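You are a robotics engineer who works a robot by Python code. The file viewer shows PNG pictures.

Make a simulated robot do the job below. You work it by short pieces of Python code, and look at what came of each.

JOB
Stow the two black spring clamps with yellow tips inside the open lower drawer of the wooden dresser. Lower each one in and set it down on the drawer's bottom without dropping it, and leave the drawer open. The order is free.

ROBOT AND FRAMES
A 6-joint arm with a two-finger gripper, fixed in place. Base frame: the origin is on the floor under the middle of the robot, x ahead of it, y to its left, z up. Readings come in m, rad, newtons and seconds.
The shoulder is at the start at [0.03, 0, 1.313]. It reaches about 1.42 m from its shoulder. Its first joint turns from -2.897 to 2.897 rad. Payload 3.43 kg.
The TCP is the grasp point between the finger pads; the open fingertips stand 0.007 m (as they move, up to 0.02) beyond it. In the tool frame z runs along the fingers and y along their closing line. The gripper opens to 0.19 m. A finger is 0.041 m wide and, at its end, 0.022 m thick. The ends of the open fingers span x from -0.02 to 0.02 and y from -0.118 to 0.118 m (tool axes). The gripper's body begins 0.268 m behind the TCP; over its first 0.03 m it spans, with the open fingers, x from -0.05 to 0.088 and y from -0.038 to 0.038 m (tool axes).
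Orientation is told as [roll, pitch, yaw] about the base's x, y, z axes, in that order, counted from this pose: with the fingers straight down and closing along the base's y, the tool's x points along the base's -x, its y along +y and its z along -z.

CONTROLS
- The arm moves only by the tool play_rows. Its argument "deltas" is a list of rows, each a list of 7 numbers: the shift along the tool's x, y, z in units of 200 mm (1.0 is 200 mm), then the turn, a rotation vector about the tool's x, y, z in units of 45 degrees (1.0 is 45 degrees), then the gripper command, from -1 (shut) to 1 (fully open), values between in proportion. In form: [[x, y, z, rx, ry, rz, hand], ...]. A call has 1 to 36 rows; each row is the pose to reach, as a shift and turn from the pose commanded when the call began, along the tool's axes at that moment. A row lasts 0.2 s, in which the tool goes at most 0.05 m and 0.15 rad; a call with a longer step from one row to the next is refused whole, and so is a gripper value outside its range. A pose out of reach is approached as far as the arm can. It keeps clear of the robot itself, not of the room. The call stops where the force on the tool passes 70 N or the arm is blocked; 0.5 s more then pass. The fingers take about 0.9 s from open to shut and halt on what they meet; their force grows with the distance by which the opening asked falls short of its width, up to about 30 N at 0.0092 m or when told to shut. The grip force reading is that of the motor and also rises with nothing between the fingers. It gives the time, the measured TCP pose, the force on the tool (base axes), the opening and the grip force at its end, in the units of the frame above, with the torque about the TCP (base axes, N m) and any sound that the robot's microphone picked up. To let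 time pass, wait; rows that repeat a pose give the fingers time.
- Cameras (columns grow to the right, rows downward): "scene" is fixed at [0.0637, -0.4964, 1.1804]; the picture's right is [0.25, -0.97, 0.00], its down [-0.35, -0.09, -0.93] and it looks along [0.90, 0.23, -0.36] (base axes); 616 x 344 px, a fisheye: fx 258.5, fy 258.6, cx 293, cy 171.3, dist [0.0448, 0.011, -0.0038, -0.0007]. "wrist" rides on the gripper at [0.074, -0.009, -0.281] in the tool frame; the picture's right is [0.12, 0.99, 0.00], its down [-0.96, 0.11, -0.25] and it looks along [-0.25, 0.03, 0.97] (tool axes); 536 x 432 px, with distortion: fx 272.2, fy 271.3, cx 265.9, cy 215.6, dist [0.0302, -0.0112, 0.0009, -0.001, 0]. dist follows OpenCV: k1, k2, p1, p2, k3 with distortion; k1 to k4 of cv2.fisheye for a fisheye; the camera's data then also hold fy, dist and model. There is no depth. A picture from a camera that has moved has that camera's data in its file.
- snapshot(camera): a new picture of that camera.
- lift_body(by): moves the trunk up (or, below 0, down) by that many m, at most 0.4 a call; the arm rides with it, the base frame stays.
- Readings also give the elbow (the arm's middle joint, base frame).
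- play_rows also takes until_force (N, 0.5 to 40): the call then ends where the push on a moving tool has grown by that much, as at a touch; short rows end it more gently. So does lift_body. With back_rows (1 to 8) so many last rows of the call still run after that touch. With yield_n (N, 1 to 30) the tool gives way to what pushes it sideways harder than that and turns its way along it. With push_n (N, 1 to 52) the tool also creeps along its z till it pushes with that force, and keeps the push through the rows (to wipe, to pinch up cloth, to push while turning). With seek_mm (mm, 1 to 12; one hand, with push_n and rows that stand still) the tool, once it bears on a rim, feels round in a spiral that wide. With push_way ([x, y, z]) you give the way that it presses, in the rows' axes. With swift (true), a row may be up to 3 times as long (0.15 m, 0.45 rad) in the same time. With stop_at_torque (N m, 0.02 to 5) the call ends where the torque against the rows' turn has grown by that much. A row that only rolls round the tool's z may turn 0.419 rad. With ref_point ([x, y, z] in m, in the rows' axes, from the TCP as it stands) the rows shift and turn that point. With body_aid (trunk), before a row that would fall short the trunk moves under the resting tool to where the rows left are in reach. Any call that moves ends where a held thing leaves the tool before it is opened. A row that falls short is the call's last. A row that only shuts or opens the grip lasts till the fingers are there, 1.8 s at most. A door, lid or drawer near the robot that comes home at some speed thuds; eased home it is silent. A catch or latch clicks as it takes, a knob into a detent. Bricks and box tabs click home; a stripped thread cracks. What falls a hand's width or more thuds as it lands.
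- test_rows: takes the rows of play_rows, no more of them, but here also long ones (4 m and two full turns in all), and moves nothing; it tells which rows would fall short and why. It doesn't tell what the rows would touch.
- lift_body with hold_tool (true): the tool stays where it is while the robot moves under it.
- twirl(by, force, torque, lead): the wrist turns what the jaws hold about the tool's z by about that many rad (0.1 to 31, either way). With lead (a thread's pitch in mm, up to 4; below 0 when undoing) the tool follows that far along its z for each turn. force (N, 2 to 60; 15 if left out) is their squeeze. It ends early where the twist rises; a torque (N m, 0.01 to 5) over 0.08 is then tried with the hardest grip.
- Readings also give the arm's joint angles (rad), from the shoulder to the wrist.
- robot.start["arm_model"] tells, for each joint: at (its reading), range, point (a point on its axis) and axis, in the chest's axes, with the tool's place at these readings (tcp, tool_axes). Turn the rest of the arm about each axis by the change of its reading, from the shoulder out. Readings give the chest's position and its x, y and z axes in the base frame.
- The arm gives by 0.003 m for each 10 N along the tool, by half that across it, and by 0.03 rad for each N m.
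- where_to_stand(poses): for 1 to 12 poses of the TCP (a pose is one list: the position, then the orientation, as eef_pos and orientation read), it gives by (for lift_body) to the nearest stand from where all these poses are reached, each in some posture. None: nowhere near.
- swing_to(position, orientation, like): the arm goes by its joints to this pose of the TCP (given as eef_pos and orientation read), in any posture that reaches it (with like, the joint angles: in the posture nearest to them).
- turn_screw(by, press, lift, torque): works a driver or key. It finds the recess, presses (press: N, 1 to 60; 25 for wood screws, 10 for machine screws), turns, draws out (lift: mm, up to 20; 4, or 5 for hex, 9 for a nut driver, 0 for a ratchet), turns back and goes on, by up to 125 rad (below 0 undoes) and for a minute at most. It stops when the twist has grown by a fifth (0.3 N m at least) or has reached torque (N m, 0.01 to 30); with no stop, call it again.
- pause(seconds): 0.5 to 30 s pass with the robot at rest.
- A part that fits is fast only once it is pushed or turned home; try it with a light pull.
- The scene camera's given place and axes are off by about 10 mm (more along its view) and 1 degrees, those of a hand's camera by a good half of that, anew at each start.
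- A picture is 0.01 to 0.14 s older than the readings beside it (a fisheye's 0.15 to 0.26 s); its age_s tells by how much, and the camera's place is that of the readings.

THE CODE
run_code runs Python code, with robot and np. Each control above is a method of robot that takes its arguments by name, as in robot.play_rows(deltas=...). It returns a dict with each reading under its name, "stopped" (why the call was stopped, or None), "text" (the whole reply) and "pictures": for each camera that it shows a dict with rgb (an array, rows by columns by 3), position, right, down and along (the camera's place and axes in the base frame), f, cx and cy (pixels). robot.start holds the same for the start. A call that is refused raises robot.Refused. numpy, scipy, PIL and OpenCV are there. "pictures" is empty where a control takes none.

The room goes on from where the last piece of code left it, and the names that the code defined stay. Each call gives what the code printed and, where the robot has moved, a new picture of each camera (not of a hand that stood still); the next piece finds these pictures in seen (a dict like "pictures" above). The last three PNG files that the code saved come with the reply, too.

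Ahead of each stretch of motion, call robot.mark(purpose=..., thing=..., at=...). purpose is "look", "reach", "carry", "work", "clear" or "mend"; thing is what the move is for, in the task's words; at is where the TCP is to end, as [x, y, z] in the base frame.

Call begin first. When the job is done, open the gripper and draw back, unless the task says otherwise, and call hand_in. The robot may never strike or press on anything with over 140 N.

Request:
begin()

```text
The code runs in /workdir/runs/start0.
time_s: 0.0
eef_pos: [0.536, -0.4569, 1.1446]
orientation: [0.001, 0.0, 0.0]
wrist_force: [-0.1, 0.8, -0.8]
torque: [0.03, 0.0, 0.0]
gripper_width: 0.1901
grip_force: 0.1
joint angles: [0.735, 0.503, 0.0, 1.73, 0.0, 0.909, -0.735]
elbow: [0.2629, -0.2112, 1.7916]
trunk travel left (down, up): [-0.29, 0.15]
chest position: [0.0013, -0.0004, 1.311]
chest axes: [[1.0, -0.0004, -0.0007], [0.0004, 1.0, 0.0001], [0.0007, -0.0001, 1.0]]
at 0 s; pictures: scene, wrist
```

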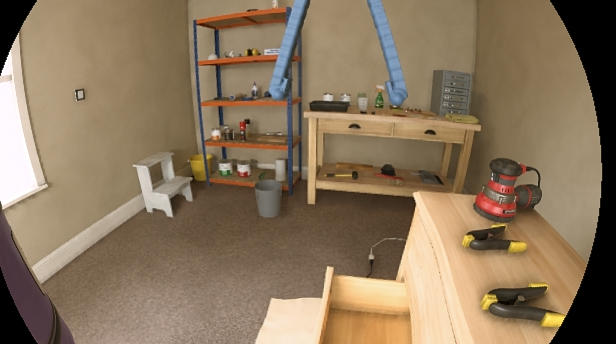

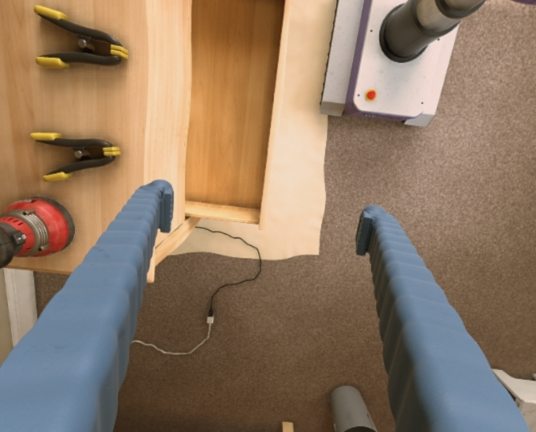

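```python
from PIL import Image
import cv2
s=robot.start
print({k:v for k,v in s.items() if k!='pictures'})
for n,p in s['pictures'].items():
    print(n,{k:v for k,v in p.items() if k!='rgb'})
    im=Image.fromarray(p['rgb']); im=im.resize((im.width*3,im.height*3),Image.LANCZOS); im.save(f'{n}0.png')
```

```text
{'stopped': None, 'text': 'time_s: 0.0\neef_pos: [0.536, -0.4569, 1.1446]\norientation: [0.001, 0.0, 0.0]\nwrist_force: [-0.1, 0.8, -0.8]\ntorque: [0.03, 0.0, 0.0]\ngripper_width: 0.1901\ngrip_force: 0.1\njoint angles: [0.735, 0.503, 0.0, 1.73, 0.0, 0.909, -0.735]\nelbow: [0.2629, -0.2112, 1.7916]\ntrunk travel left (down, up): [-0.29, 0.15]\nchest position: [0.0013, -0.0004, 1.311]\nchest axes: [[1.0, -0.0004, -0.0007], [0.0004, 1.0, 0.0001], [0.0007, -0.0001, 1.0]]', 'time_s': 0.0, 'eef_pos': [0.536, -0.4569, 1.1446], 'orientation': [0.001, 0.0, 0.0], 'wrist_force': [-0.1, 0.8, -0.8], 'torque': [0.03, 0.0, 0.0], 'gripper_width': 0.1901, 'grip_force': 0.1, 'joint angles': [0.735, 0.503, 0.0, 1.73, 0.0, 0.909, -0.735], 'elbow': [0.2629, -0.2112, 1.7916], 'trunk travel left (down, up)': [-0.29, 0.15], 'chest position': [0.0013, -0.0004, 1.311], 'chest axes': [[1.0, -0.0004, -0.0007], [0.0004, 1.0, 0.0001], [0.0007, -0.0001, 1.0]], 'arm_model': {'at': [0.73548, 0.50213, 0.0, 1.72962, 0.0, 0.90967, -0.73531], 'range': [[-2.86234, 2.86234], [-1.46608, 2.05949], [0.0, 0.0], [0.03491, 2.56563], [-2.86234, 2.86234], [-2.00713, 2.00713], [-3.00197, 3.00197]], 'point': [[0.0293, 0.0001, -0.1765], [0.0291, 0.0001, 0.0015], [0.0901, -0.0551, 0.1515], [0.2615, -0.2105, 0.4796], [0.3626, -0.3019, 0.4308], [0.5338, -0.4568, 0.2513], [0.5339, -0.4568, 0.1813]], 'axis': [[0.0007, -0.0001, -1.0], [0.671, 0.7415, 0.0004], [0.0, 0.0, 0.0], [0.671, 0.7415, 0.0004], [0.5857, -0.5297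, -0.6136], [0.671, 0.7415, 0.0004], [0.0006, -0.0001, -1.0]], 'slides': [False, False, False, False, False, False, False], 'tcp': [0.5341, -0.4568, -0.1637], 'tool_axes': [[-1.0, 0.0002, -0.0006], [0.0002, 1.0, -0.0001], [0.0006, -0.0001, -1.0]]}}
scene {'position': array([ 0.0637, -0.4964,  1.1804]), 'right': array([ 0.2502, -0.9682,  0.    ]), 'down': array([-0.3516, -0.0909, -0.9317]), 'along': array([ 0.9021,  0.2331, -0.3631]), 'f': 258.5, 'cx': 293.0, 'cy': 171.3, 'fy': 258.6, 'dist': array([ 0.0448,  0.011 , -0.0038, -0.0007]), 'model': 'fisheye', 'age_s': 0.219}
wrist {'position': array([ 0.4625, -0.4662,  1.4258]), 'right': array([-1.181e-01,  9.931e-01,  1.000e-04]), 'down': array([0.9622, 0.1144, 0.247 ]), 'along': array([ 0.2452,  0.0292, -0.969 ]), 'f': 272.2, 'cx': 265.9, 'cy': 215.6, 'fy': 271.3, 'dist': array([ 0.0302, -0.0112,  0.0009, -0.001 ,  0.    ]), 'model': 'radial', 'age_s': 0.025}
at 0 s; pictures: scene0.png, wrist0.png
```

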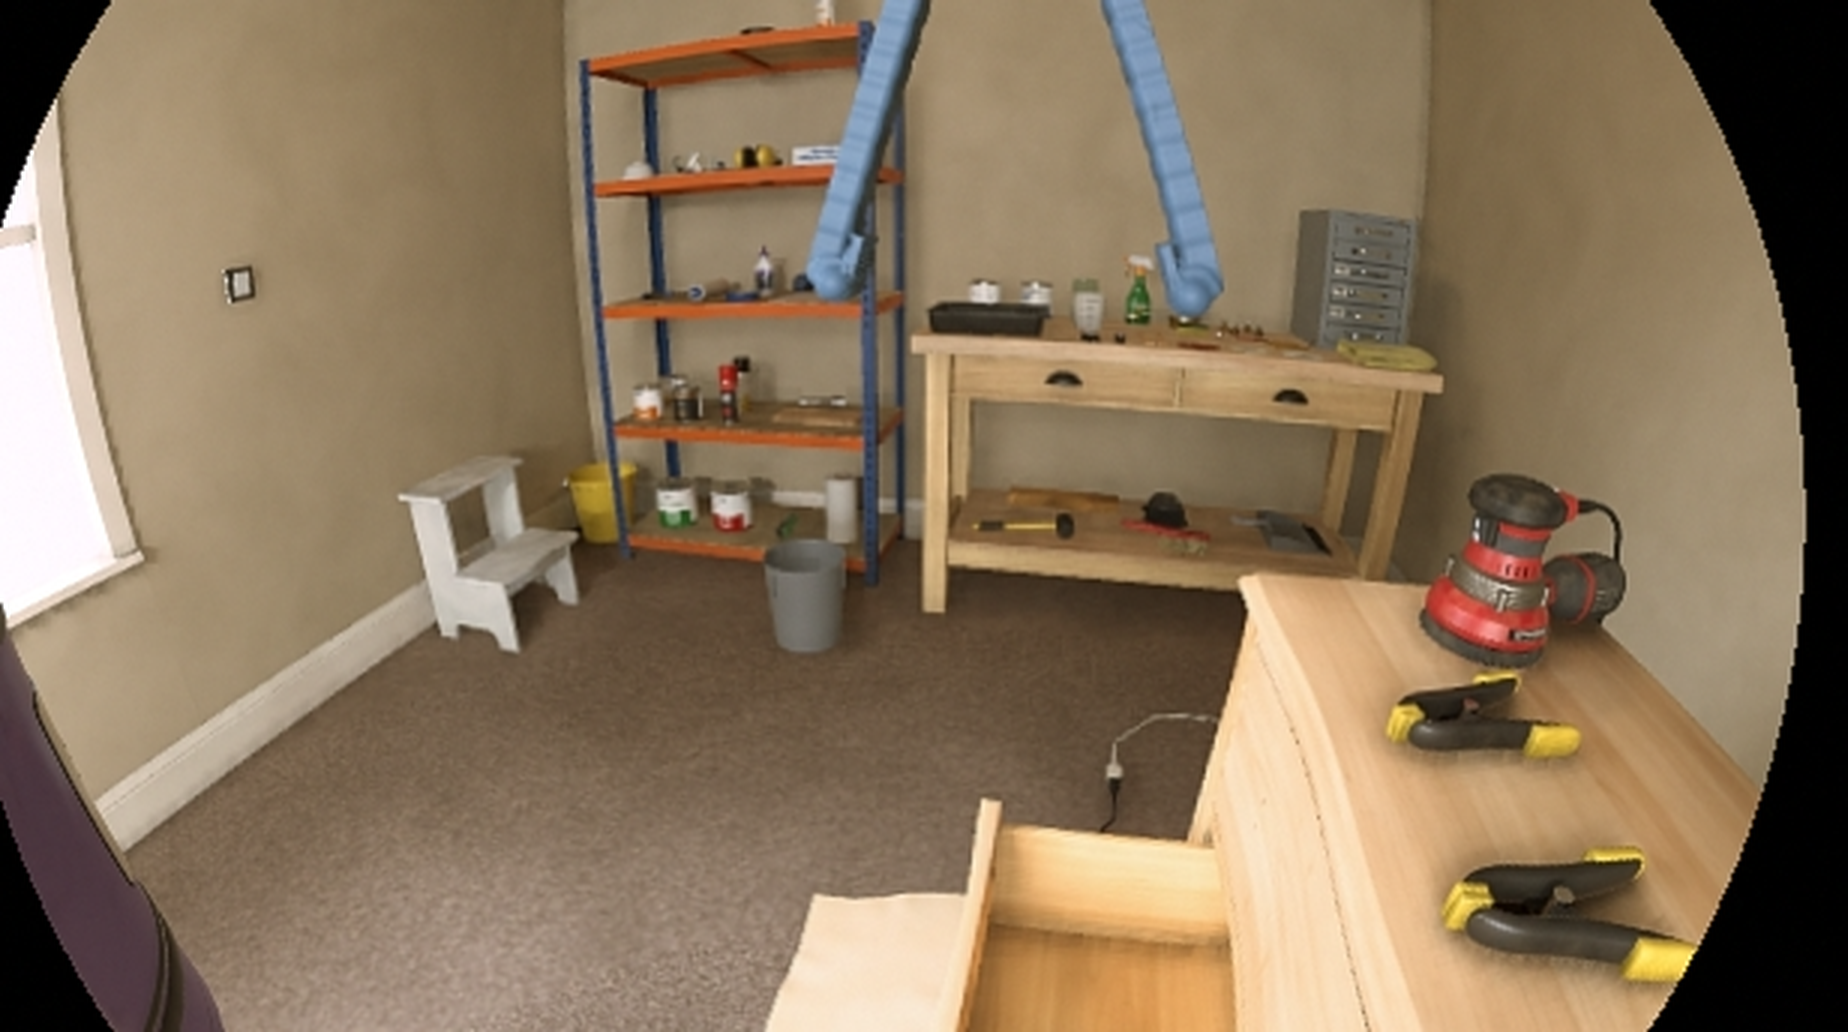

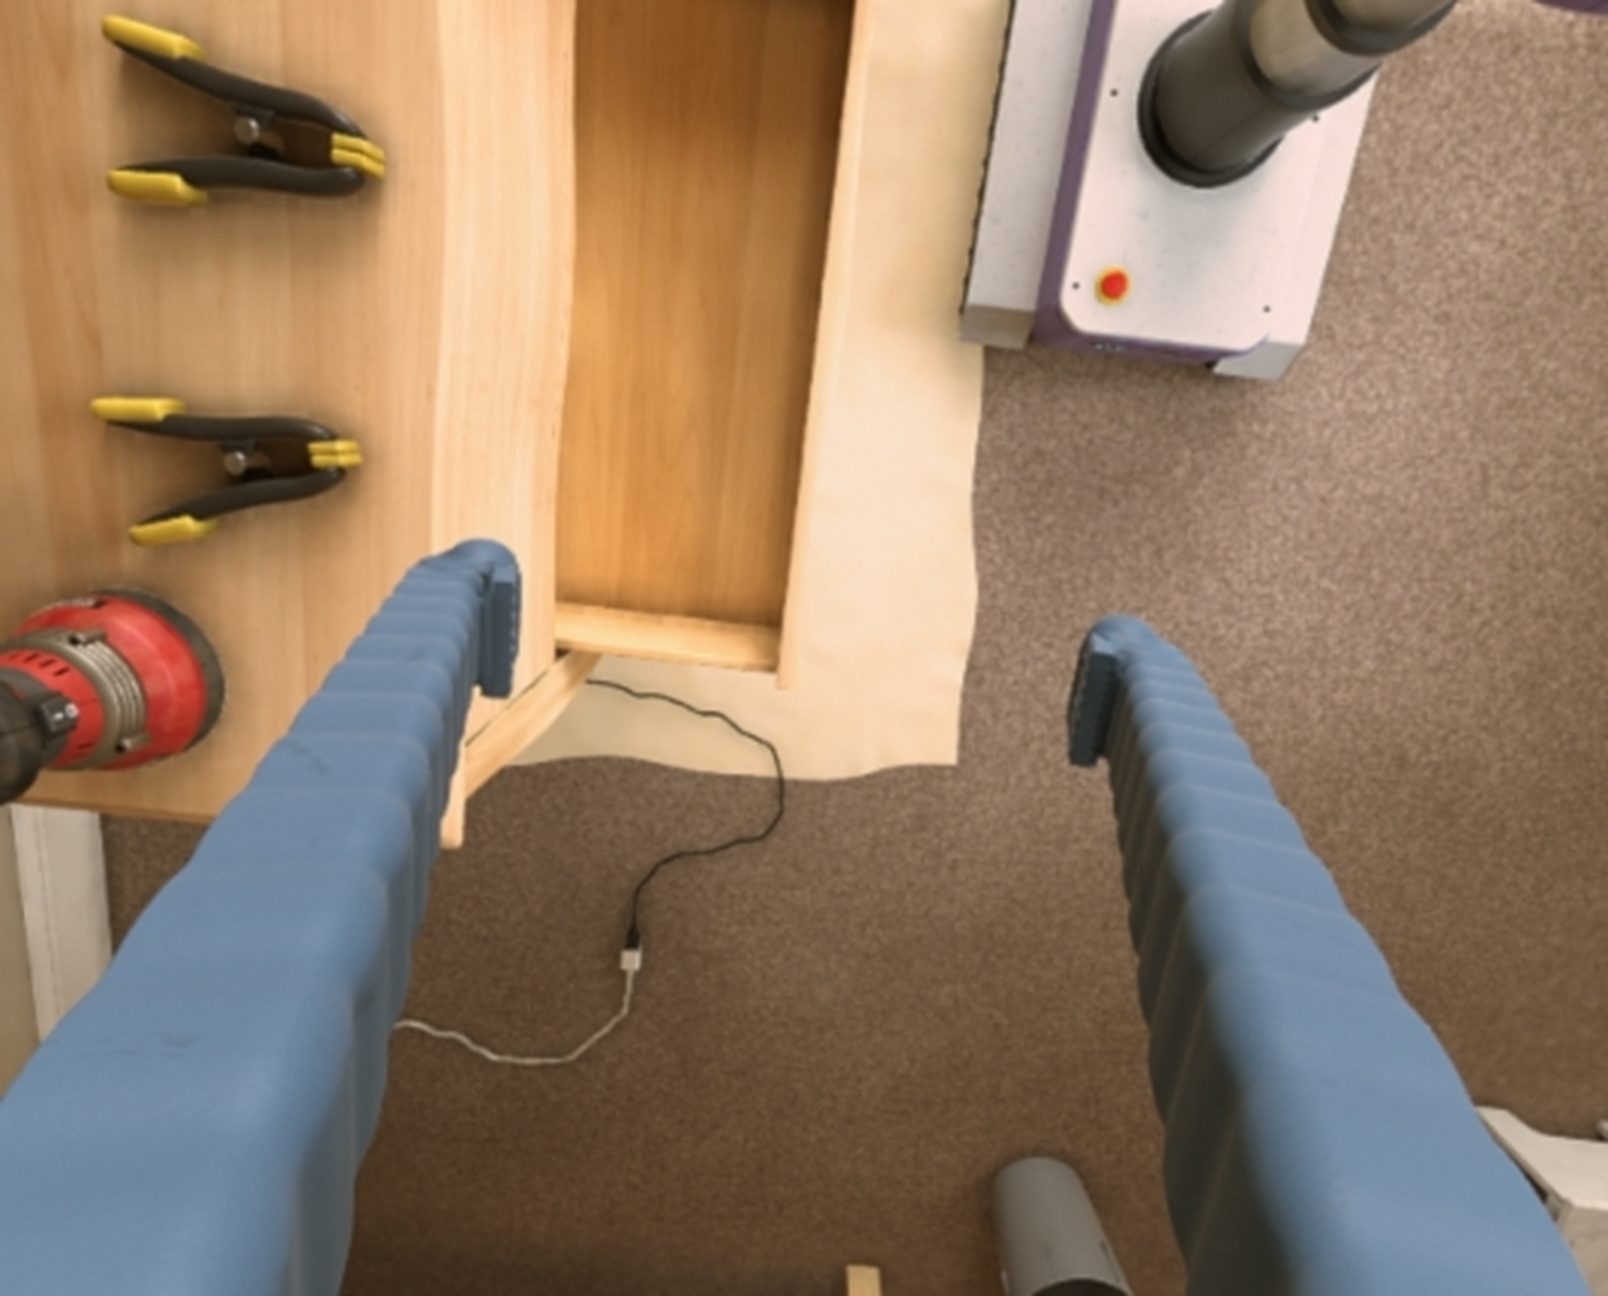

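```python
def ray(p,uv):
    K=np.array([[p['f'],0,p['cx']],[0,p['fy'],p['cy']],[0,0,1.]])
    pt=np.array(uv,float).reshape(1,1,2)
    if p['model']=='fisheye':
        n=cv2.fisheye.undistortPoints(pt,K,np.array(p['dist']).reshape(4,1))
    else:
        n=cv2.undistortPoints(pt,K,np.array(p['dist']))
    x,y=n.ravel()
    d=x*p['right']+y*p['down']+p['along']
    return np.array(p['position']),d/np.linalg.norm(d)
def proj(p,X):
    K=np.array([[p['f'],0,p['cx']],[0,p['fy'],p['cy']],[0,0,1.]])
    X=np.atleast_2d(np.array(X,float))-p['position']
    c=np.stack([X@p['right'],X@p['down'],X@p['along']],1).reshape(-1,1,3)
    if p['model']=='fisheye':
        uv,_=cv2.fisheye.projectPoints(c,np.zeros(3),np.zeros(3),K,np.array(p['dist']).reshape(4,1))
    else:
        uv,_=cv2.projectPoints(c,np.zeros(3),np.zeros(3),K,np.array(p['dist']))
    return uv.reshape(-1,2)
def tri(*obs):
    A=np.zeros((3,3));b=np.zeros(3);R=[]
    for p,uv in obs:
        o,d=ray(p,uv);M=np.eye(3)-np.outer(d,d);A+=M;b+=M@o;R.append((o,M))
    X=np.linalg.solve(A,b)
    return X.round(4),[round(float(np.linalg.norm(M@(X-o))),4) for o,M in R]
def onz(p,uv,z):
    o,d=ray(p,uv);return (o+d*(z-o[2])/d[2]).round(4)
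def crop(p,box,sc,name,step=10):
    from PIL import ImageDraw
    x0,y0,x1,y1=box
    im=Image.fromarray(p['rgb']).crop(box).resize(((x1-x0)*sc,(y1-y0)*sc),Image.BICUBIC)
    d=ImageDraw.Draw(im)
    for x in range((x0//step+1)*step,x1,step):
        X=(x-x0+.5)*sc; d.line([X,0,X,8],fill='red'); d.text((X+2,8),str(x),fill='red')
        for y in range((y0//step+1)*step,y1,step):
            Y=(y-y0+.5)*sc; d.ellipse([X-1,Y-1,X+1,Y+1],fill='cyan')
    for y in range((y0//step+1)*step,y1,step):
        Y=(y-y0+.5)*sc; d.line([0,Y,8,Y],fill='red'); d.text((10,Y-5),str(y),fill='red')
    im.save(name)
S0=s['pictures']['scene'];W0=s['pictures']['wrist']
crop(S0,(440,200,590,344),8,'a.png')
crop(W0,(10,0,160,200),7,'b.png')
crop(S0,(290,180,450,344),7,'c.png')
```

```text
at 0 s; pictures: a.png, b.png, c.png
```

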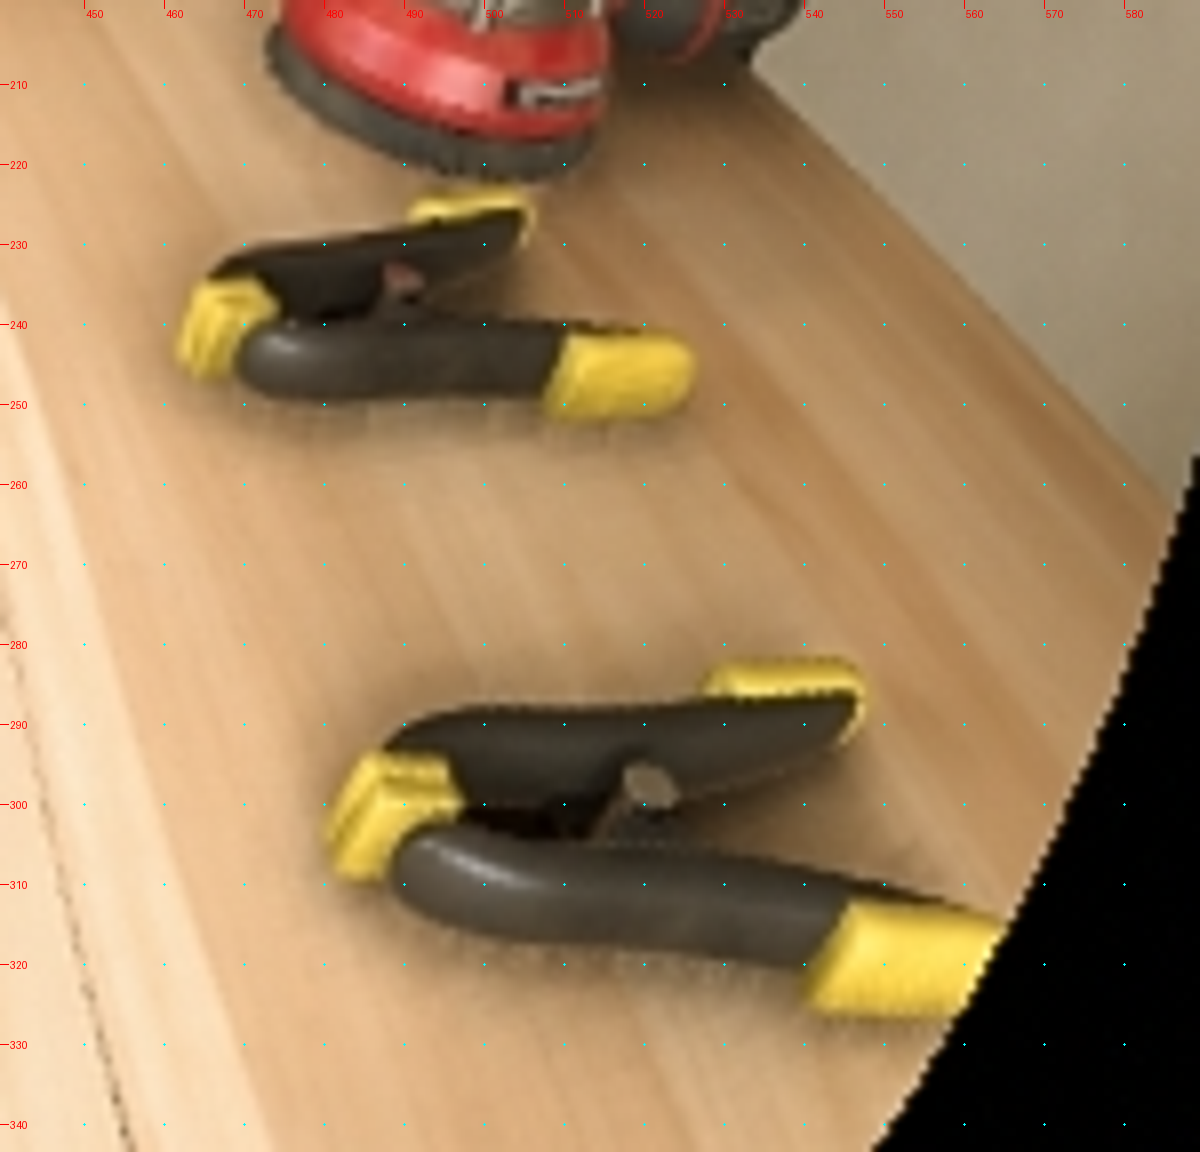

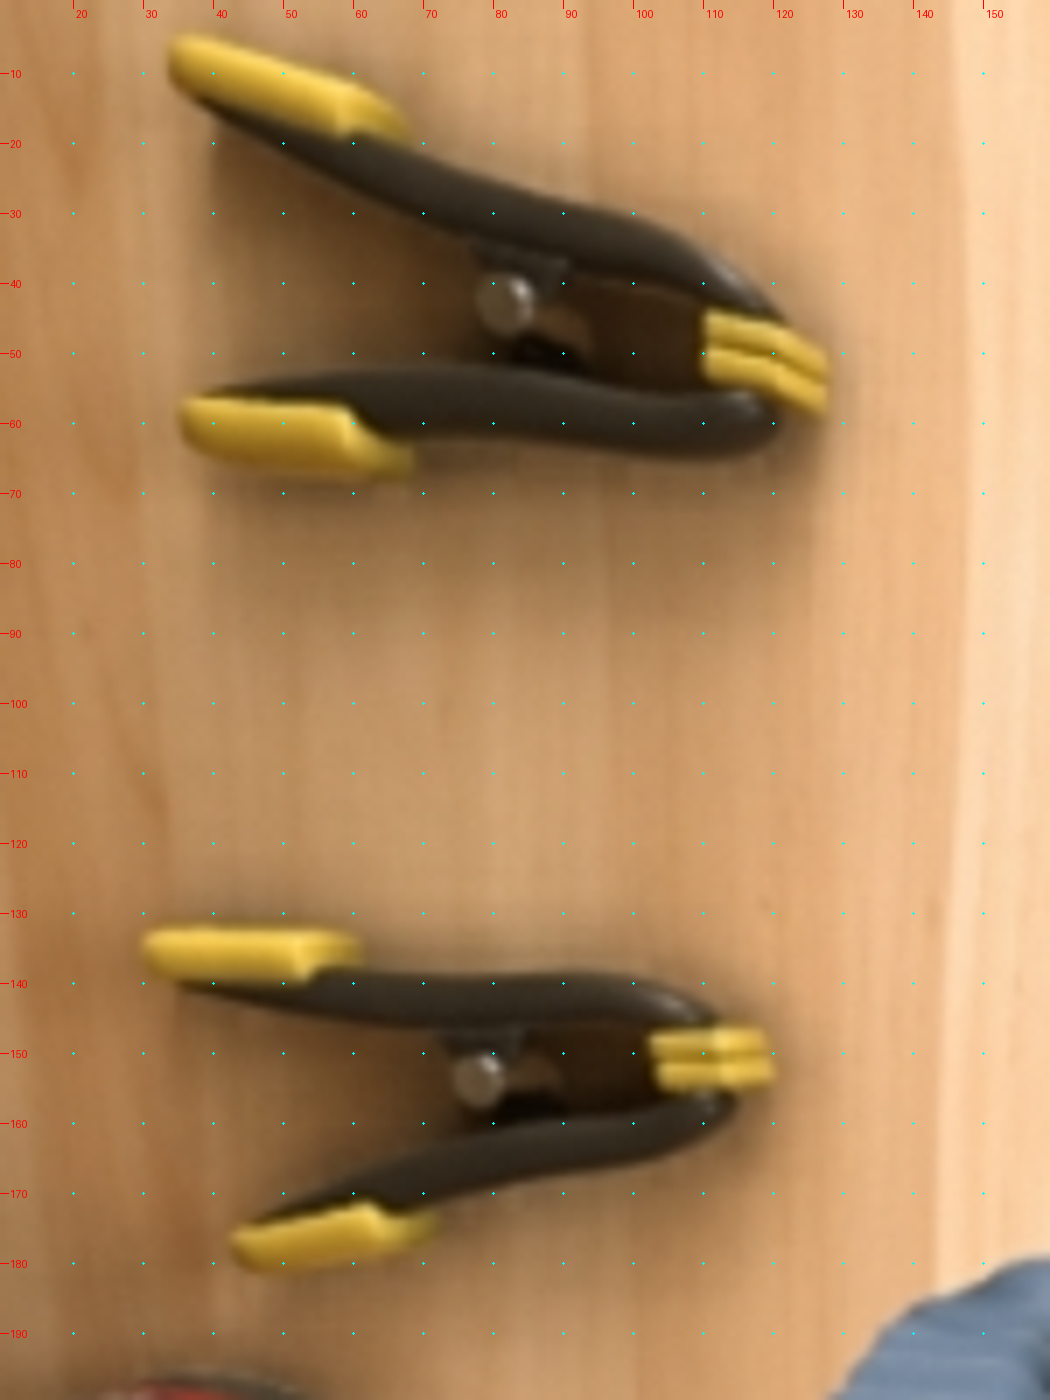

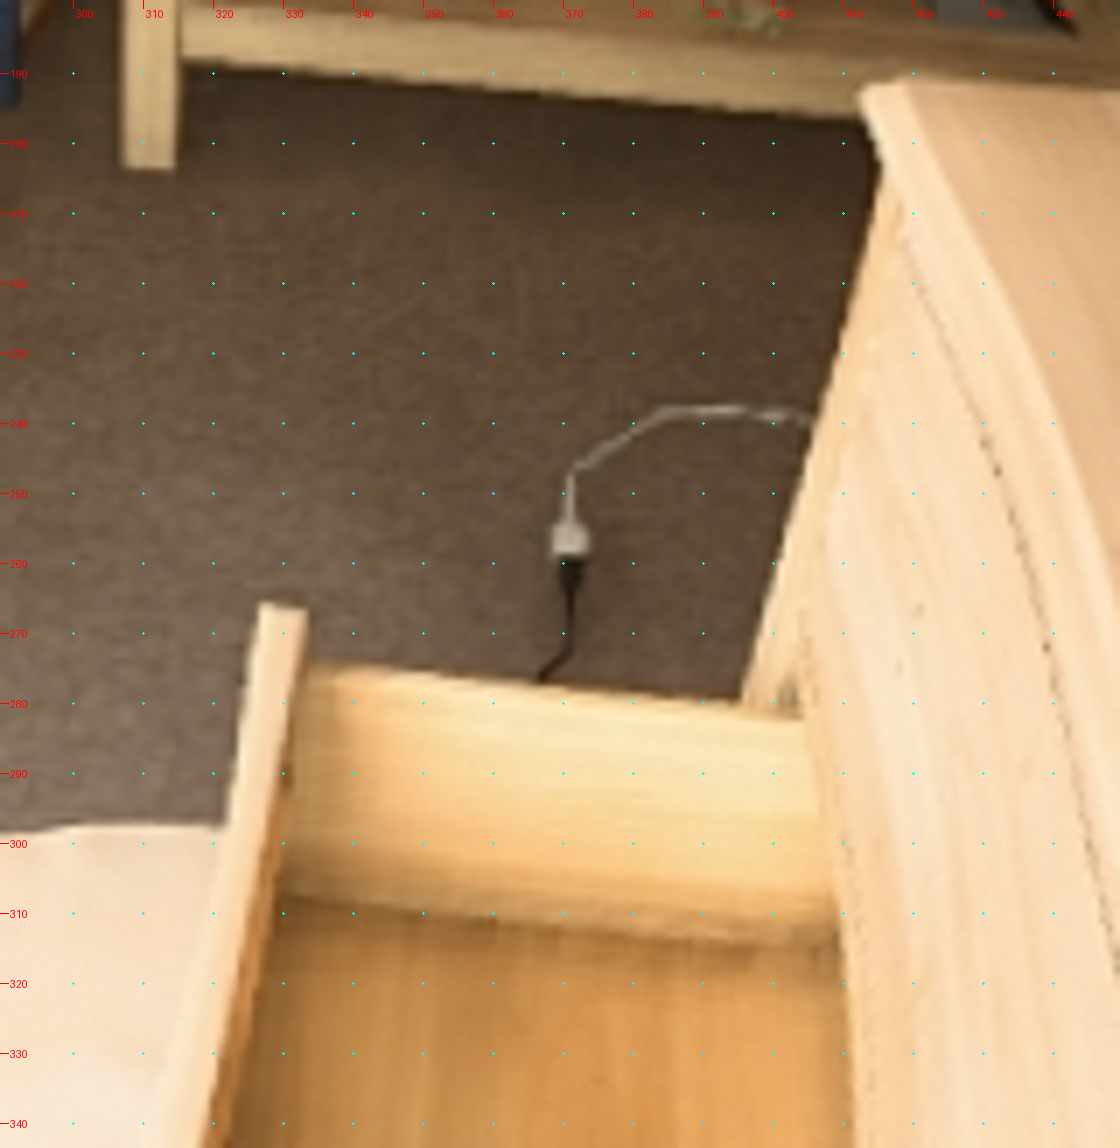

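```python
crop(W0,(135,170,285,340),7,'a.png')
crop(W0,(135,0,335,230),5,'b.png')
print('pivA',tri((S0,(520.8,297.7)),(W0,(81.5,43))))
print('pivB',tri((S0,(490,234.3)),(W0,(77.7,154))))
print('tipA',tri((S0,(486.5,296.5)),(W0,(120.5,50.5))))
print('tipB',tri((S0,(464.5,236.5)),(W0,(112.7,150.7))))
print('handleA far',tri((S0,(546,284)),(W0,(36.5,58))))
print('handleB far',tri((S0,(505,224.5)),(W0,(43.5,177))))
print('handleB near',tri((S0,(525.5,243.5)),(W0,(30.5,135))))
print('plug',tri((S0,(371,256.5)),(W0,(210,319.5))))
print('drawer front corner',tri((S0,(330,266)),(W0,(261.5,229))))
print('dresser corner',tri((S0,(413,192.5)),(W0,(153,282))))
```

```text
pivA (array([ 0.3337, -0.7908,  0.9003]), [0.0036, 0.0036])
pivB (array([ 0.5197, -0.8094,  0.8978]), [0.0033, 0.0033])
tipA (array([ 0.3366, -0.7264,  0.9008]), [0.0034, 0.0034])
tipB (array([ 0.5058, -0.744 ,  0.8978]), [0.0047, 0.0047])
handleA far (array([ 0.3664, -0.8675,  0.898 ]), [0.0047, 0.0047])
handleB far (array([ 0.5714, -0.8765,  0.8948]), [0.0038, 0.0038])
handleB near (array([ 0.4961, -0.8937,  0.8942]), [0.0039, 0.0039])
plug (array([ 1.4448, -0.669 ,  0.073 ]), [0.0021, 0.0021])
drawer front corner (array([ 0.7187, -0.4515,  0.5941]), [0.0016, 0.0016])
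dresser corner (array([ 0.7936, -0.6852,  0.8547]), [0.0018, 0.0018])
at 0 s; pictures: a.png, b.png
```

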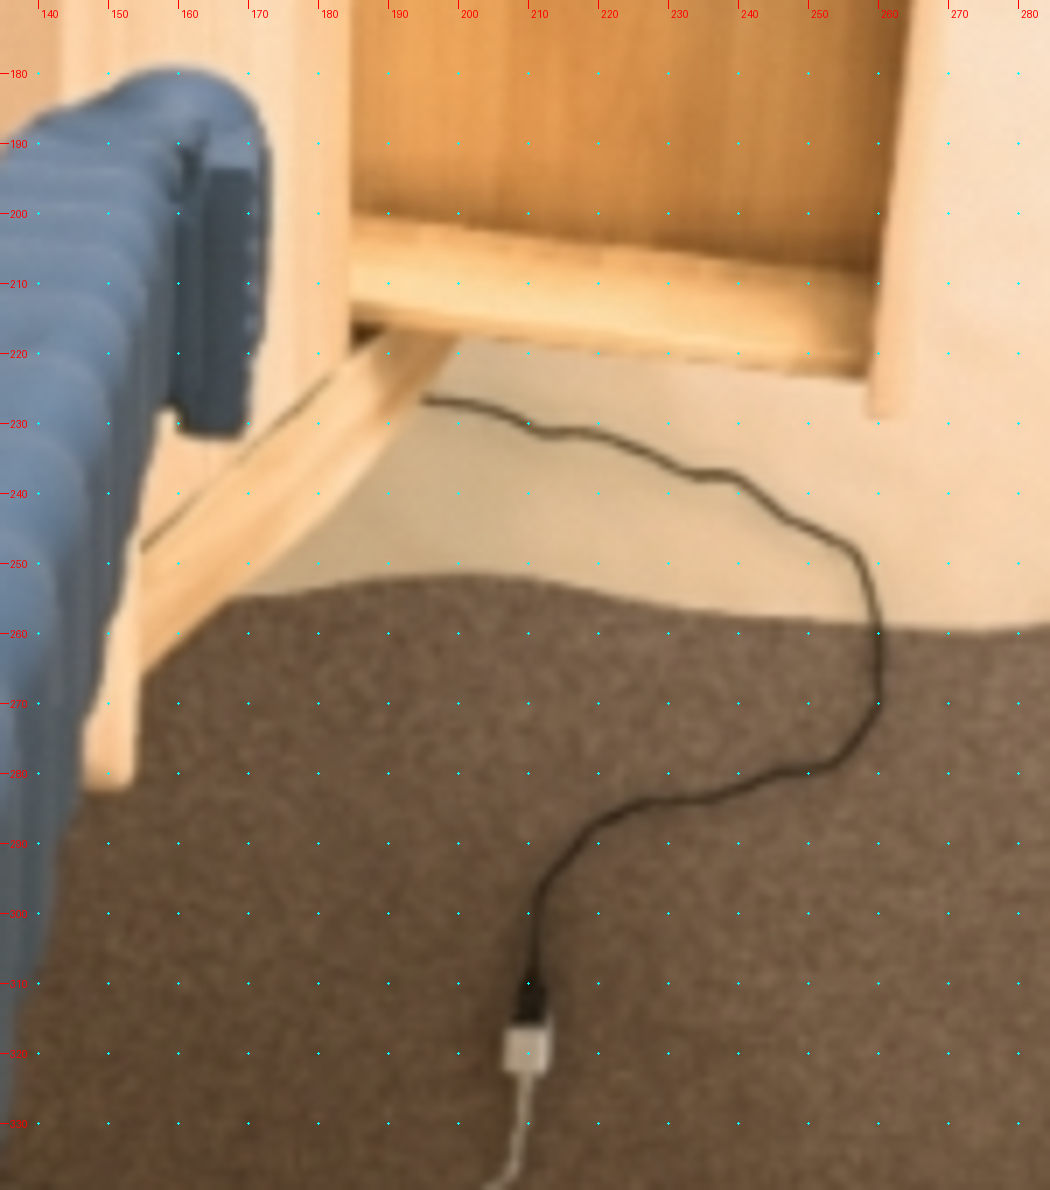

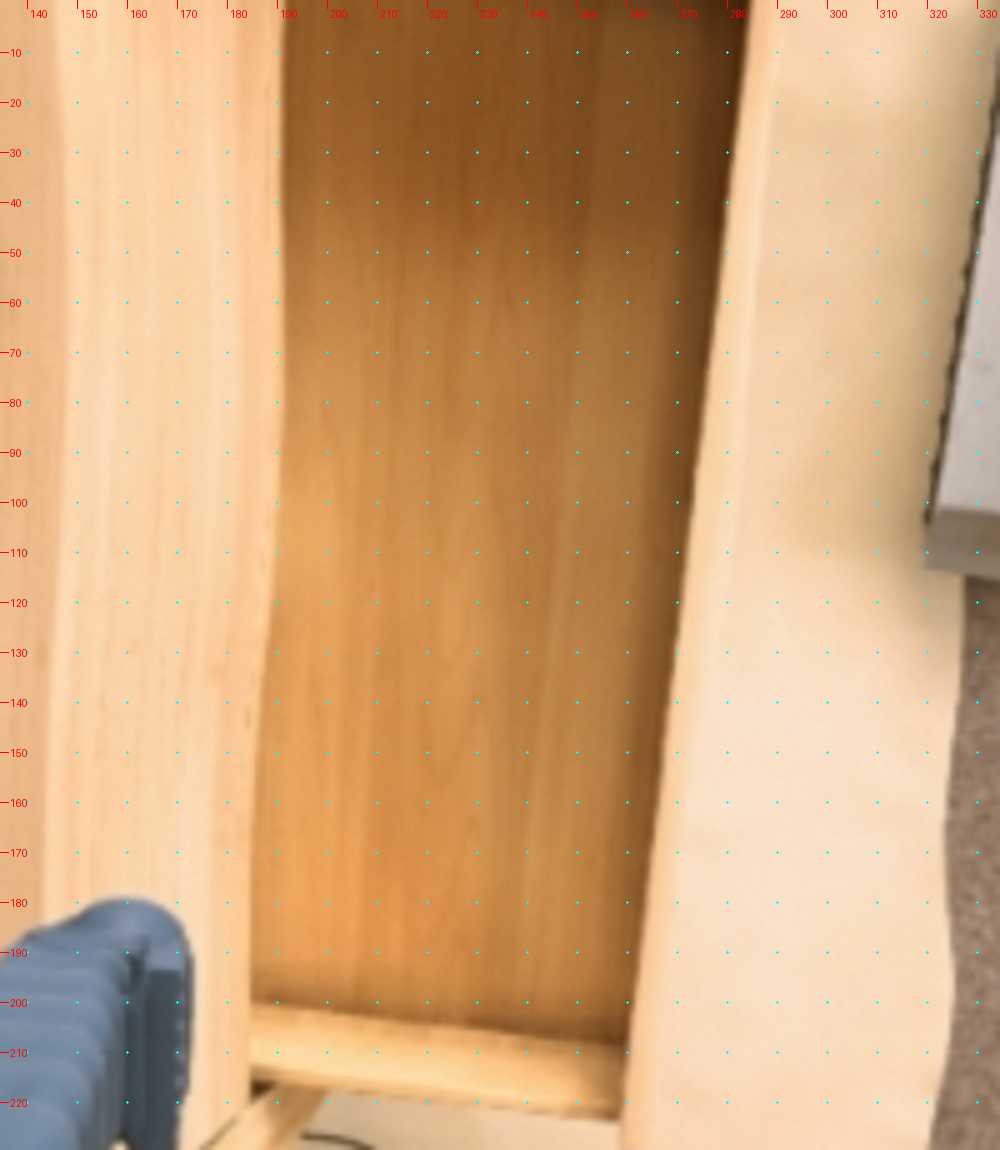

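```python
print('bottom corner',tri((S0,(329.5,308)),(W0,(259.5,208.5))))
print('side top corner',tri((S0,(333,274.5)),(W0,(258,223.5))))
print('side top at dresser',tri((S0,(404,282)),(W0,(186,215.5))))
for uv in [(284,0),(276,80),(266,160),(259,220)]: print('front inner',onz(W0,uv,0.585))
for uv in [(191,0),(191.5,80),(187,140),(184.5,200)]: print('upper drawer lower edge',onz(W0,uv,0.59))
for uv in [(146,0),(148,50),(147,100),(143.5,170)]: print('top edge',onz(W0,uv,0.87))
for uv in [(418,191),(430,215),(440,237),(450,265),(462,305),(474,343)]: print('top edge S',onz(S0,uv,0.87))
def ortho(p,z,xr,yr,res,name):
    from PIL import ImageDraw
    xs=np.arange(xr[1],xr[0],-res); ys=np.arange(yr[1],yr[0],-res)
    X,Y=np.meshgrid(xs,ys,indexing='ij')
    P=np.stack([X.ravel(),Y.ravel(),np.full(X.size,z)],1)
    uv=proj(p,P).reshape(len(xs),len(ys),2).astype(np.float32)
    im=Image.fromarray(cv2.remap(p['rgb'],uv[...,0],uv[...,1],cv2.INTER_CUBIC))
    d=ImageDraw.Draw(im); st=0.05 if xr[1]-xr[0]>0.35 else 0.02
    for x in np.arange(np.ceil(xr[0]/st)*st,xr[1],st):
        r=(xr[1]-x)/res; d.text((2,r-5),f'{x:.2f}',fill='red')
        for y in np.arange(np.ceil(yr[0]/st)*st,yr[1],st):
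            c=(yr[1]-y)/res; d.ellipse([c-1.5,r-1.5,c+1.5,r+1.5],fill='blue')
    for y in np.arange(np.ceil(yr[0]/st)*st,yr[1],st):
        c=(yr[1]-y)/res; d.text((c-12,2),f'{y:.2f}',fill='red')
    im.save(name); return im
ortho(W0,0.895,(0.1,0.85),(-1.05,-0.35),0.0007,'a.png')
ortho(S0,0.895,(0.1,0.85),(-1.05,-0.35),0.0007,'b.png')
```

```text
bottom corner (array([ 0.6953, -0.4666,  0.4072]), [0.0034, 0.0034])
side top corner (array([ 0.71  , -0.4648,  0.5658]), [0.0019, 0.0019])
side top at dresser (array([ 0.7098, -0.7014,  0.5674]), [0.0036, 0.0036])
front inner [ 0.0879 -0.4625  0.585 ]
front inner [ 0.2796 -0.4591  0.585 ]
front inner [ 0.5022 -0.4611  0.585 ]
front inner [ 0.6923 -0.4611  0.585 ]
upper drawer lower edge [ 0.1195 -0.7028  0.59  ]
upper drawer lower edge [ 0.3093 -0.6932  0.59  ]
upper drawer lower edge [ 0.4723 -0.6989  0.59  ]
upper drawer lower edge [ 0.6539 -0.6985  0.59  ]
top edge [ 0.2441 -0.7005  0.87  ]
top edge [ 0.321  -0.6968  0.87  ]
top edge [ 0.4055 -0.6984  0.87  ]
top edge [ 0.5379 -0.7045  0.87  ]
top edge S [ 0.7725 -0.6923  0.87  ]
top edge S [ 0.6326 -0.6975  0.87  ]
top edge S [ 0.5378 -0.7     0.87  ]
top edge S [ 0.4449 -0.6983  0.87  ]
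top edge S [ 0.346  -0.6951  0.87  ]
top edge S [ 0.274  -0.6963  0.87  ]
at 0 s; pictures: a.png, b.png
```

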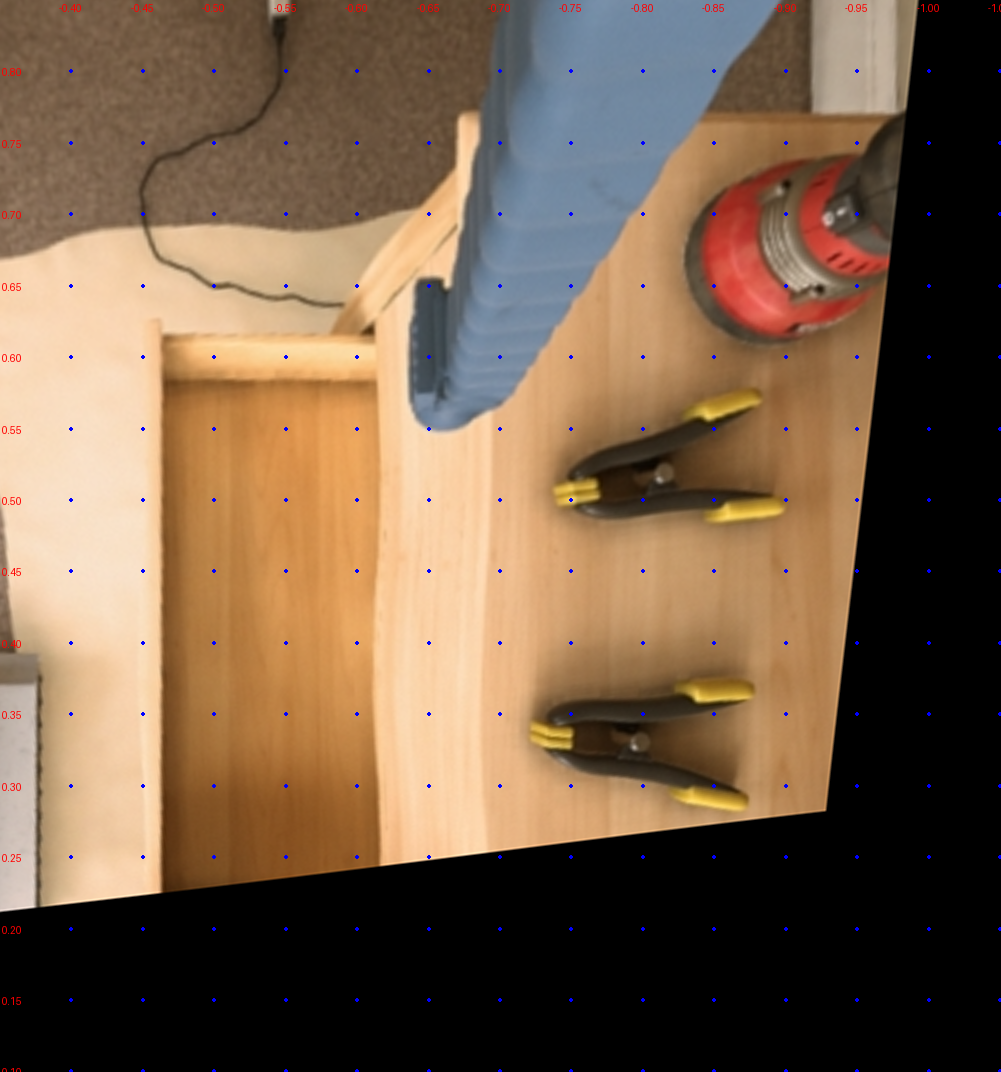

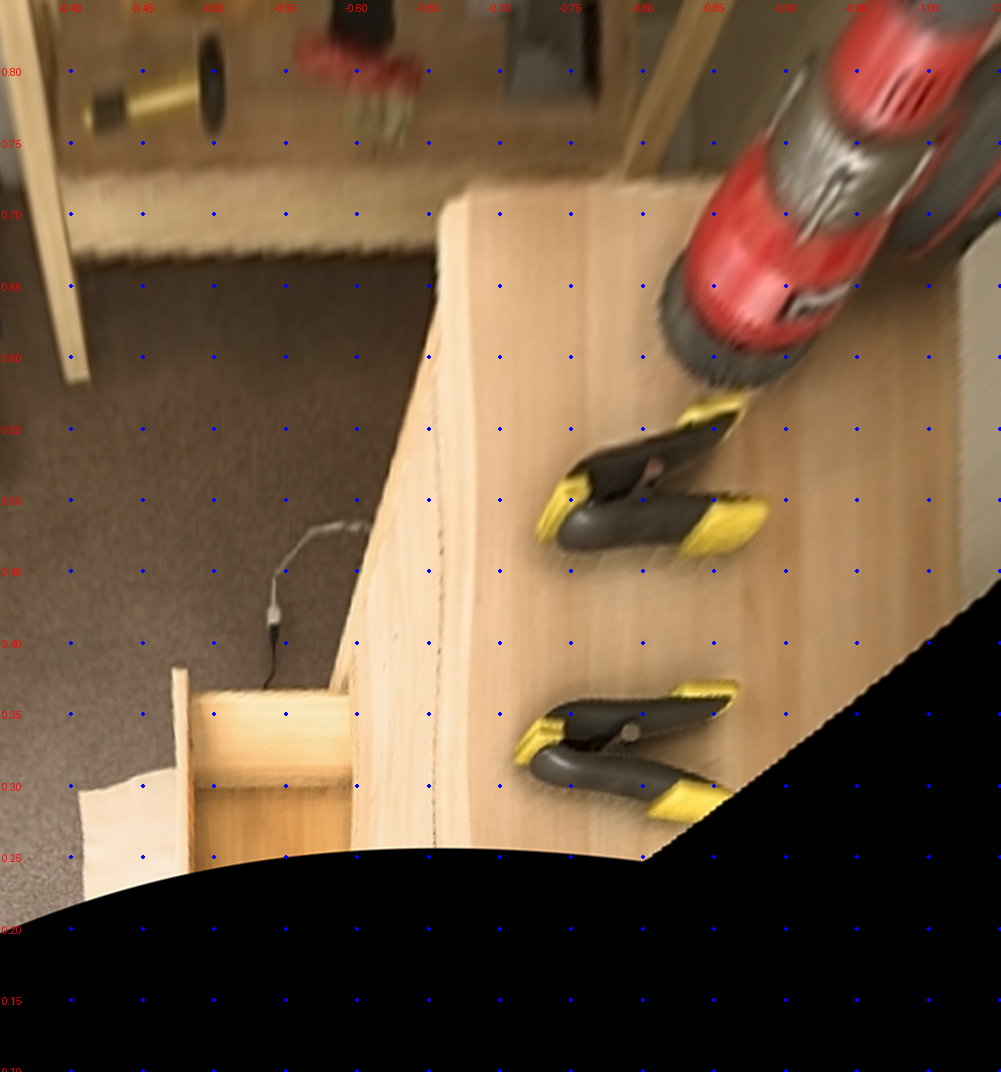

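```python
from scipy.spatial.transform import Rotation as Rot
R0=np.diag([-1.,1,-1])
def Rof(o): return Rot.from_euler('xyz',o).as_matrix()@R0
def g(w): return float(np.clip(w/0.19*2-1,-1,1))
cur={'p':np.array(s['eef_pos']),'o':np.array([0.,0,0]),'w':0.19}
def rows_for(poses,base=None):
    base=base or cur
    Rb=Rof(base['o']);out=[]
    for p,o,w in poses:
        d=Rb.T@(np.array(p)-base['p'])/0.2
        rv=Rot.from_matrix(Rb.T@Rof(o)).as_rotvec()/(np.pi/4)
        out.append([*map(float,d),*map(float,rv),g(w)])
    return out
def steps(poses):
    P=np.array([cur['p']]+[p for p,_,_ in poses]);O=[cur['o']]+[o for _,o,_ in poses]
    return np.linalg.norm(np.diff(P,axis=0),axis=1).max(), max(Rot.from_matrix(Rof(a).T@Rof(b)).magnitude() for a,b in zip(O,O[1:]))
def play(poses,**k):
    r=robot.play_rows(deltas=rows_for(poses),**k)
    p,o,w=poses[-1]
    if r['stopped']: cur.update(p=np.array(r['eef_pos']),o=np.array(r['orientation']),w=w)
    else: cur.update(p=np.array(p,float),o=np.array(o,float),w=w)
    print(r['text']);return r
def ease(t): return 0.5-0.5*np.cos(np.pi*np.clip(t,0,1))
def line(p,o,w,n):
    return [(cur['p']+(np.array(p)-cur['p'])*ease(t),cur['o']+(np.array(o)-cur['o'])*ease(t),cur['w']+(w-cur['w'])*ease(t)) for t in np.arange(1,n+1)/n]
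yB=np.radians(-79);yA=np.radians(-93)
print(robot.where_to_stand(poses=[[0.517,-0.80,0.89,0,0,yB],[0.333,-0.785,0.89,0,0,yA],[0.55,-0.565,0.42,0,0,0],[0.33,-0.565,0.42,0,0,0],[0.55,-0.565,0.97,0,0,0],[0.33,-0.565,0.97,0,0,0]])['text'])
print(robot.test_rows(deltas=rows_for([([0.517,-0.8,0.98],[0,0,yB],.1),([0.517,-0.8,0.89],[0,0,yB],.1),([0.55,-0.565,0.97],[0,0,0],.1),([0.55,-0.565,0.40],[0,0,0],.1),([0.5,-0.565,0.97],[0,0,0],.1),([0.333,-0.785,0.89],[0,0,yA],.1),([0.33,-0.565,0.97],[0,0,0],.1),([0.33,-0.565,0.40],[0,0,0],.1)]))['text'])
crop(S0,(255,0,425,115),8,'a.png')
print(proj(S0,[[0.536,-0.4569+0.095,1.1446],[0.536,-0.4569-0.095,1.1446],[0.536,-0.4569+0.106,1.1376],[0.536,-0.4569-0.106,1.1376]]))
print(proj(W0,[[0.536,-0.4569+0.095,1.1446],[0.536,-0.4569-0.095,1.1446]]))
```

```text
by: -0.1
every row is in reach
[[286.54969134  93.71078543]
 [390.61939585  98.777212  ]
 [280.95711705  97.32304198]
 [396.41343569 103.21741384]]
[[354.06459909 227.85366652]
 [176.87326233 207.55277644]]
at 0 s; pictures: scene, wrist, a.png
```

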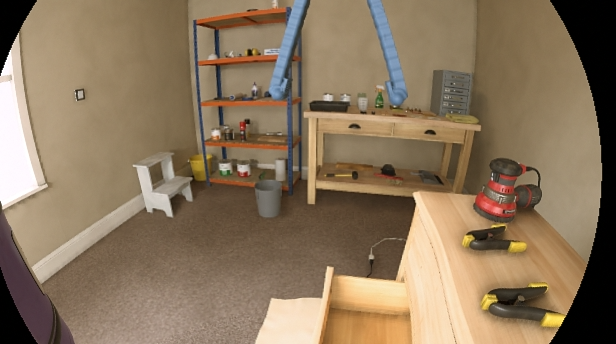

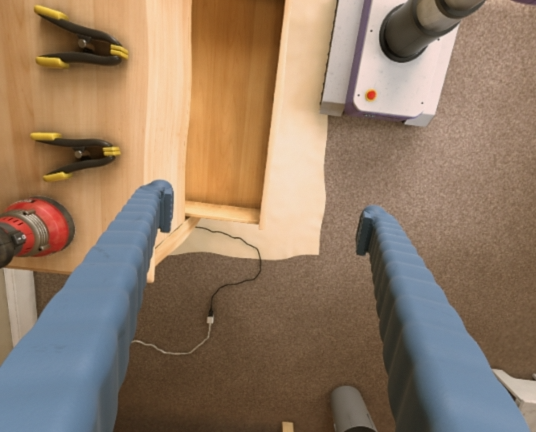

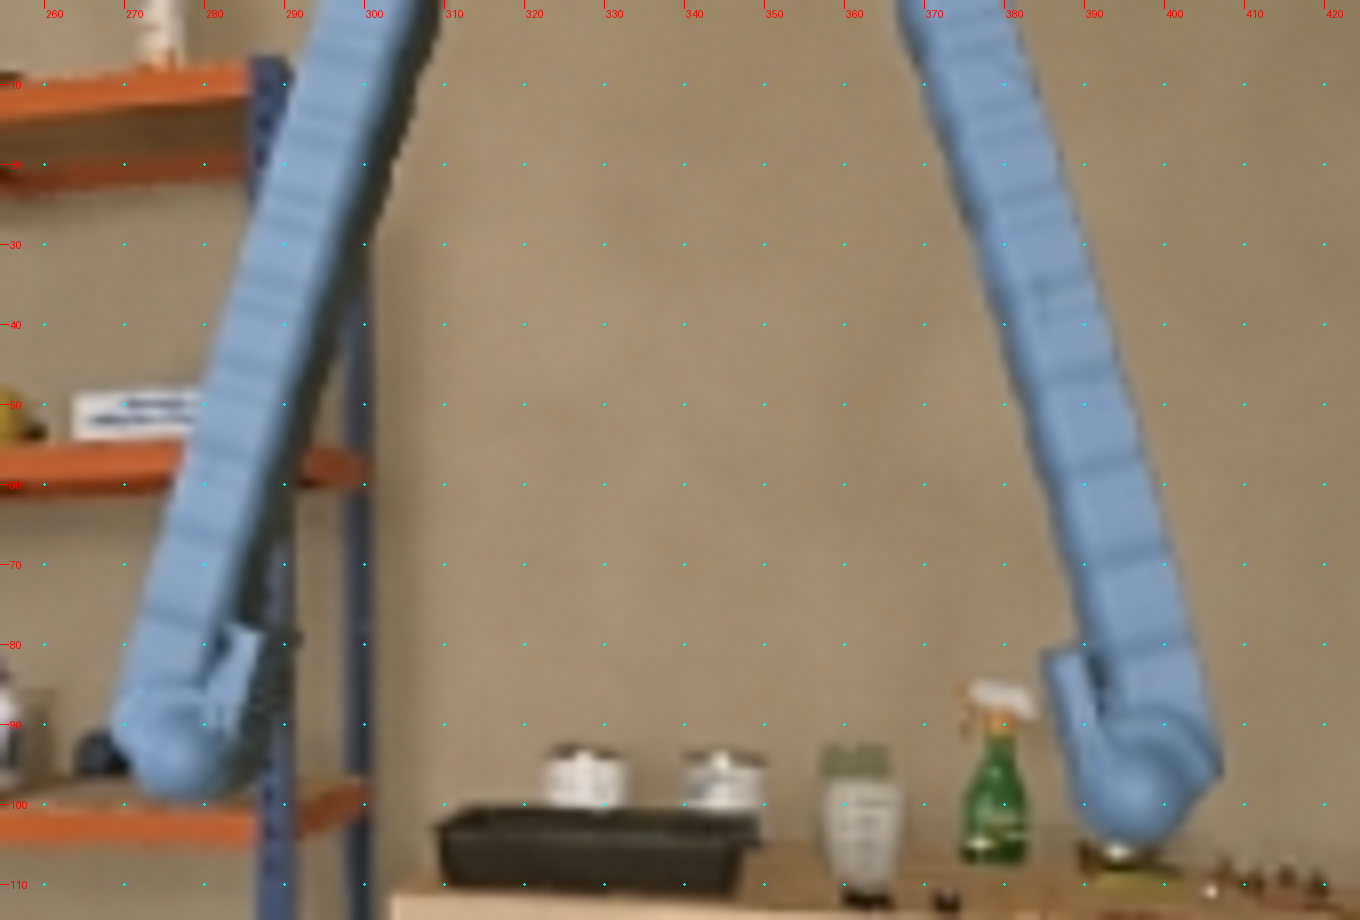

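```python
for q in [[0.517,-0.80,0.89,0,0,yB],[0.333,-0.785,0.89,0,0,yA],[0.55,-0.565,0.42,0,0,0],[0.5,-0.565,0.41,0,0,0],[0.47,-0.565,0.41,0,0,0],[0.45,-0.565,0.40,0,0,0],[0.33,-0.565,0.42,0,0,0],[0.25,-0.565,0.41,0,0,0],[0.55,-0.565,0.97,0,0,0],[0.33,-0.565,0.97,0,0,0],[0.25,-0.565,0.97,0,0,0]]:
    print(q,robot.where_to_stand(poses=[q])['text'])
for x in (0.55,0.5,0.3):
  for z in (0.40,0.37,0.33):
    print(x,z,robot.test_rows(deltas=rows_for([([x,-0.565,0.97],[0,0,0],.1),([x,-0.565,z],[0,0,0],.1)]))['text'])
```

```text
[0.517, -0.8, 0.89, 0, 0, np.float64(-1.3788101090755203)] by: 0.0
[0.333, -0.785, 0.89, 0, 0, np.float64(-1.6231562043547265)] by: 0.0
[0.55, -0.565, 0.42, 0, 0, 0] by: -0.2
[0.5, -0.565, 0.41, 0, 0, 0] by: -0.2
[0.47, -0.565, 0.41, 0, 0, 0] by: -0.2
[0.45, -0.565, 0.4, 0, 0, 0] by: -0.1
[0.33, -0.565, 0.42, 0, 0, 0] by: 0.0
[0.25, -0.565, 0.41, 0, 0, 0] by: 0.0
[0.55, -0.565, 0.97, 0, 0, 0] by: 0.0
[0.33, -0.565, 0.97, 0, 0, 0] by: 0.0
[0.25, -0.565, 0.97, 0, 0, 0] by: 0.0
0.55 0.4 every row is in reach
0.55 0.37 every row is in reach
0.55 0.33 every row is in reach
0.5 0.4 every row is in reach
0.5 0.37 every row is in reach
0.5 0.33 every row is in reach
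0.3 0.4 every row is in reach
0.3 0.37 every row is in reach
0.3 0.33 every row is in reach
at 0 s; pictures: scene, wrist
```

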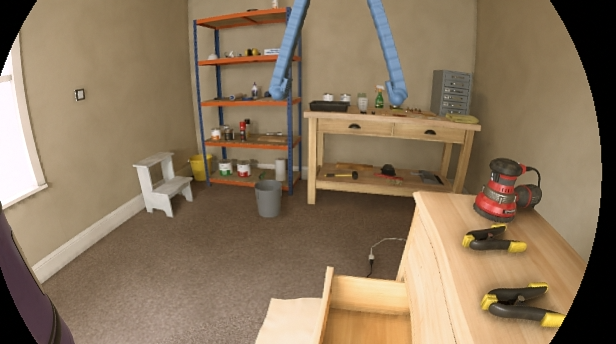

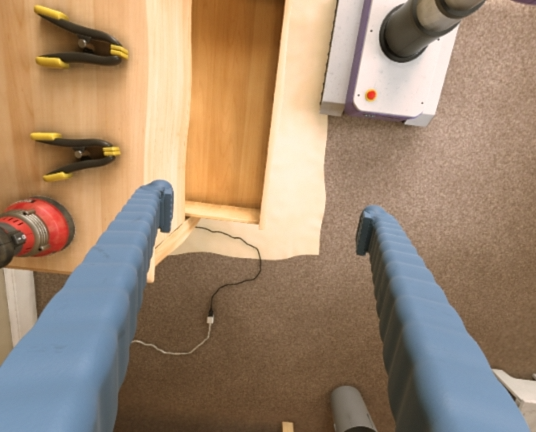

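```python
robot.mark(purpose="reach",thing="black spring clamp with yellow tips (far one)",at=[0.516,-0.80,0.89])
ps=line([0.516,-0.80,0.965],[0,0,yB],0.10,15)
print(steps(ps))
r=play(ps)
```

```text
(np.float64(0.040534107003873145), 0.14412490183956966)
time_s: 4.2
eef_pos: [0.5151, -0.7989, 0.9657]
orientation: [-0.001, 0.004, -1.376]
wrist_force: [0.2, -0.1, 0.3]
torque: [0.01, 0.02, 0.0]
gripper_width: 0.1012
grip_force: 0.1
joint angles: [1.026, 1.1, 0.0, 0.927, 0.002, 1.115, 0.349]
elbow: [0.3025, -0.4522, 1.5319]
joints allow a turn about the tool's z of: [2.618, -3.316]
trunk travel left (down, up): [-0.29, 0.15]
chest position: [0.0013, -0.0004, 1.311]
chest axes: [[1.0, -0.0002, -0.0006], [0.0002, 1.0, 0.0], [0.0006, 0.0, 1.0]]
at 4 s; pictures: scene, wrist
```

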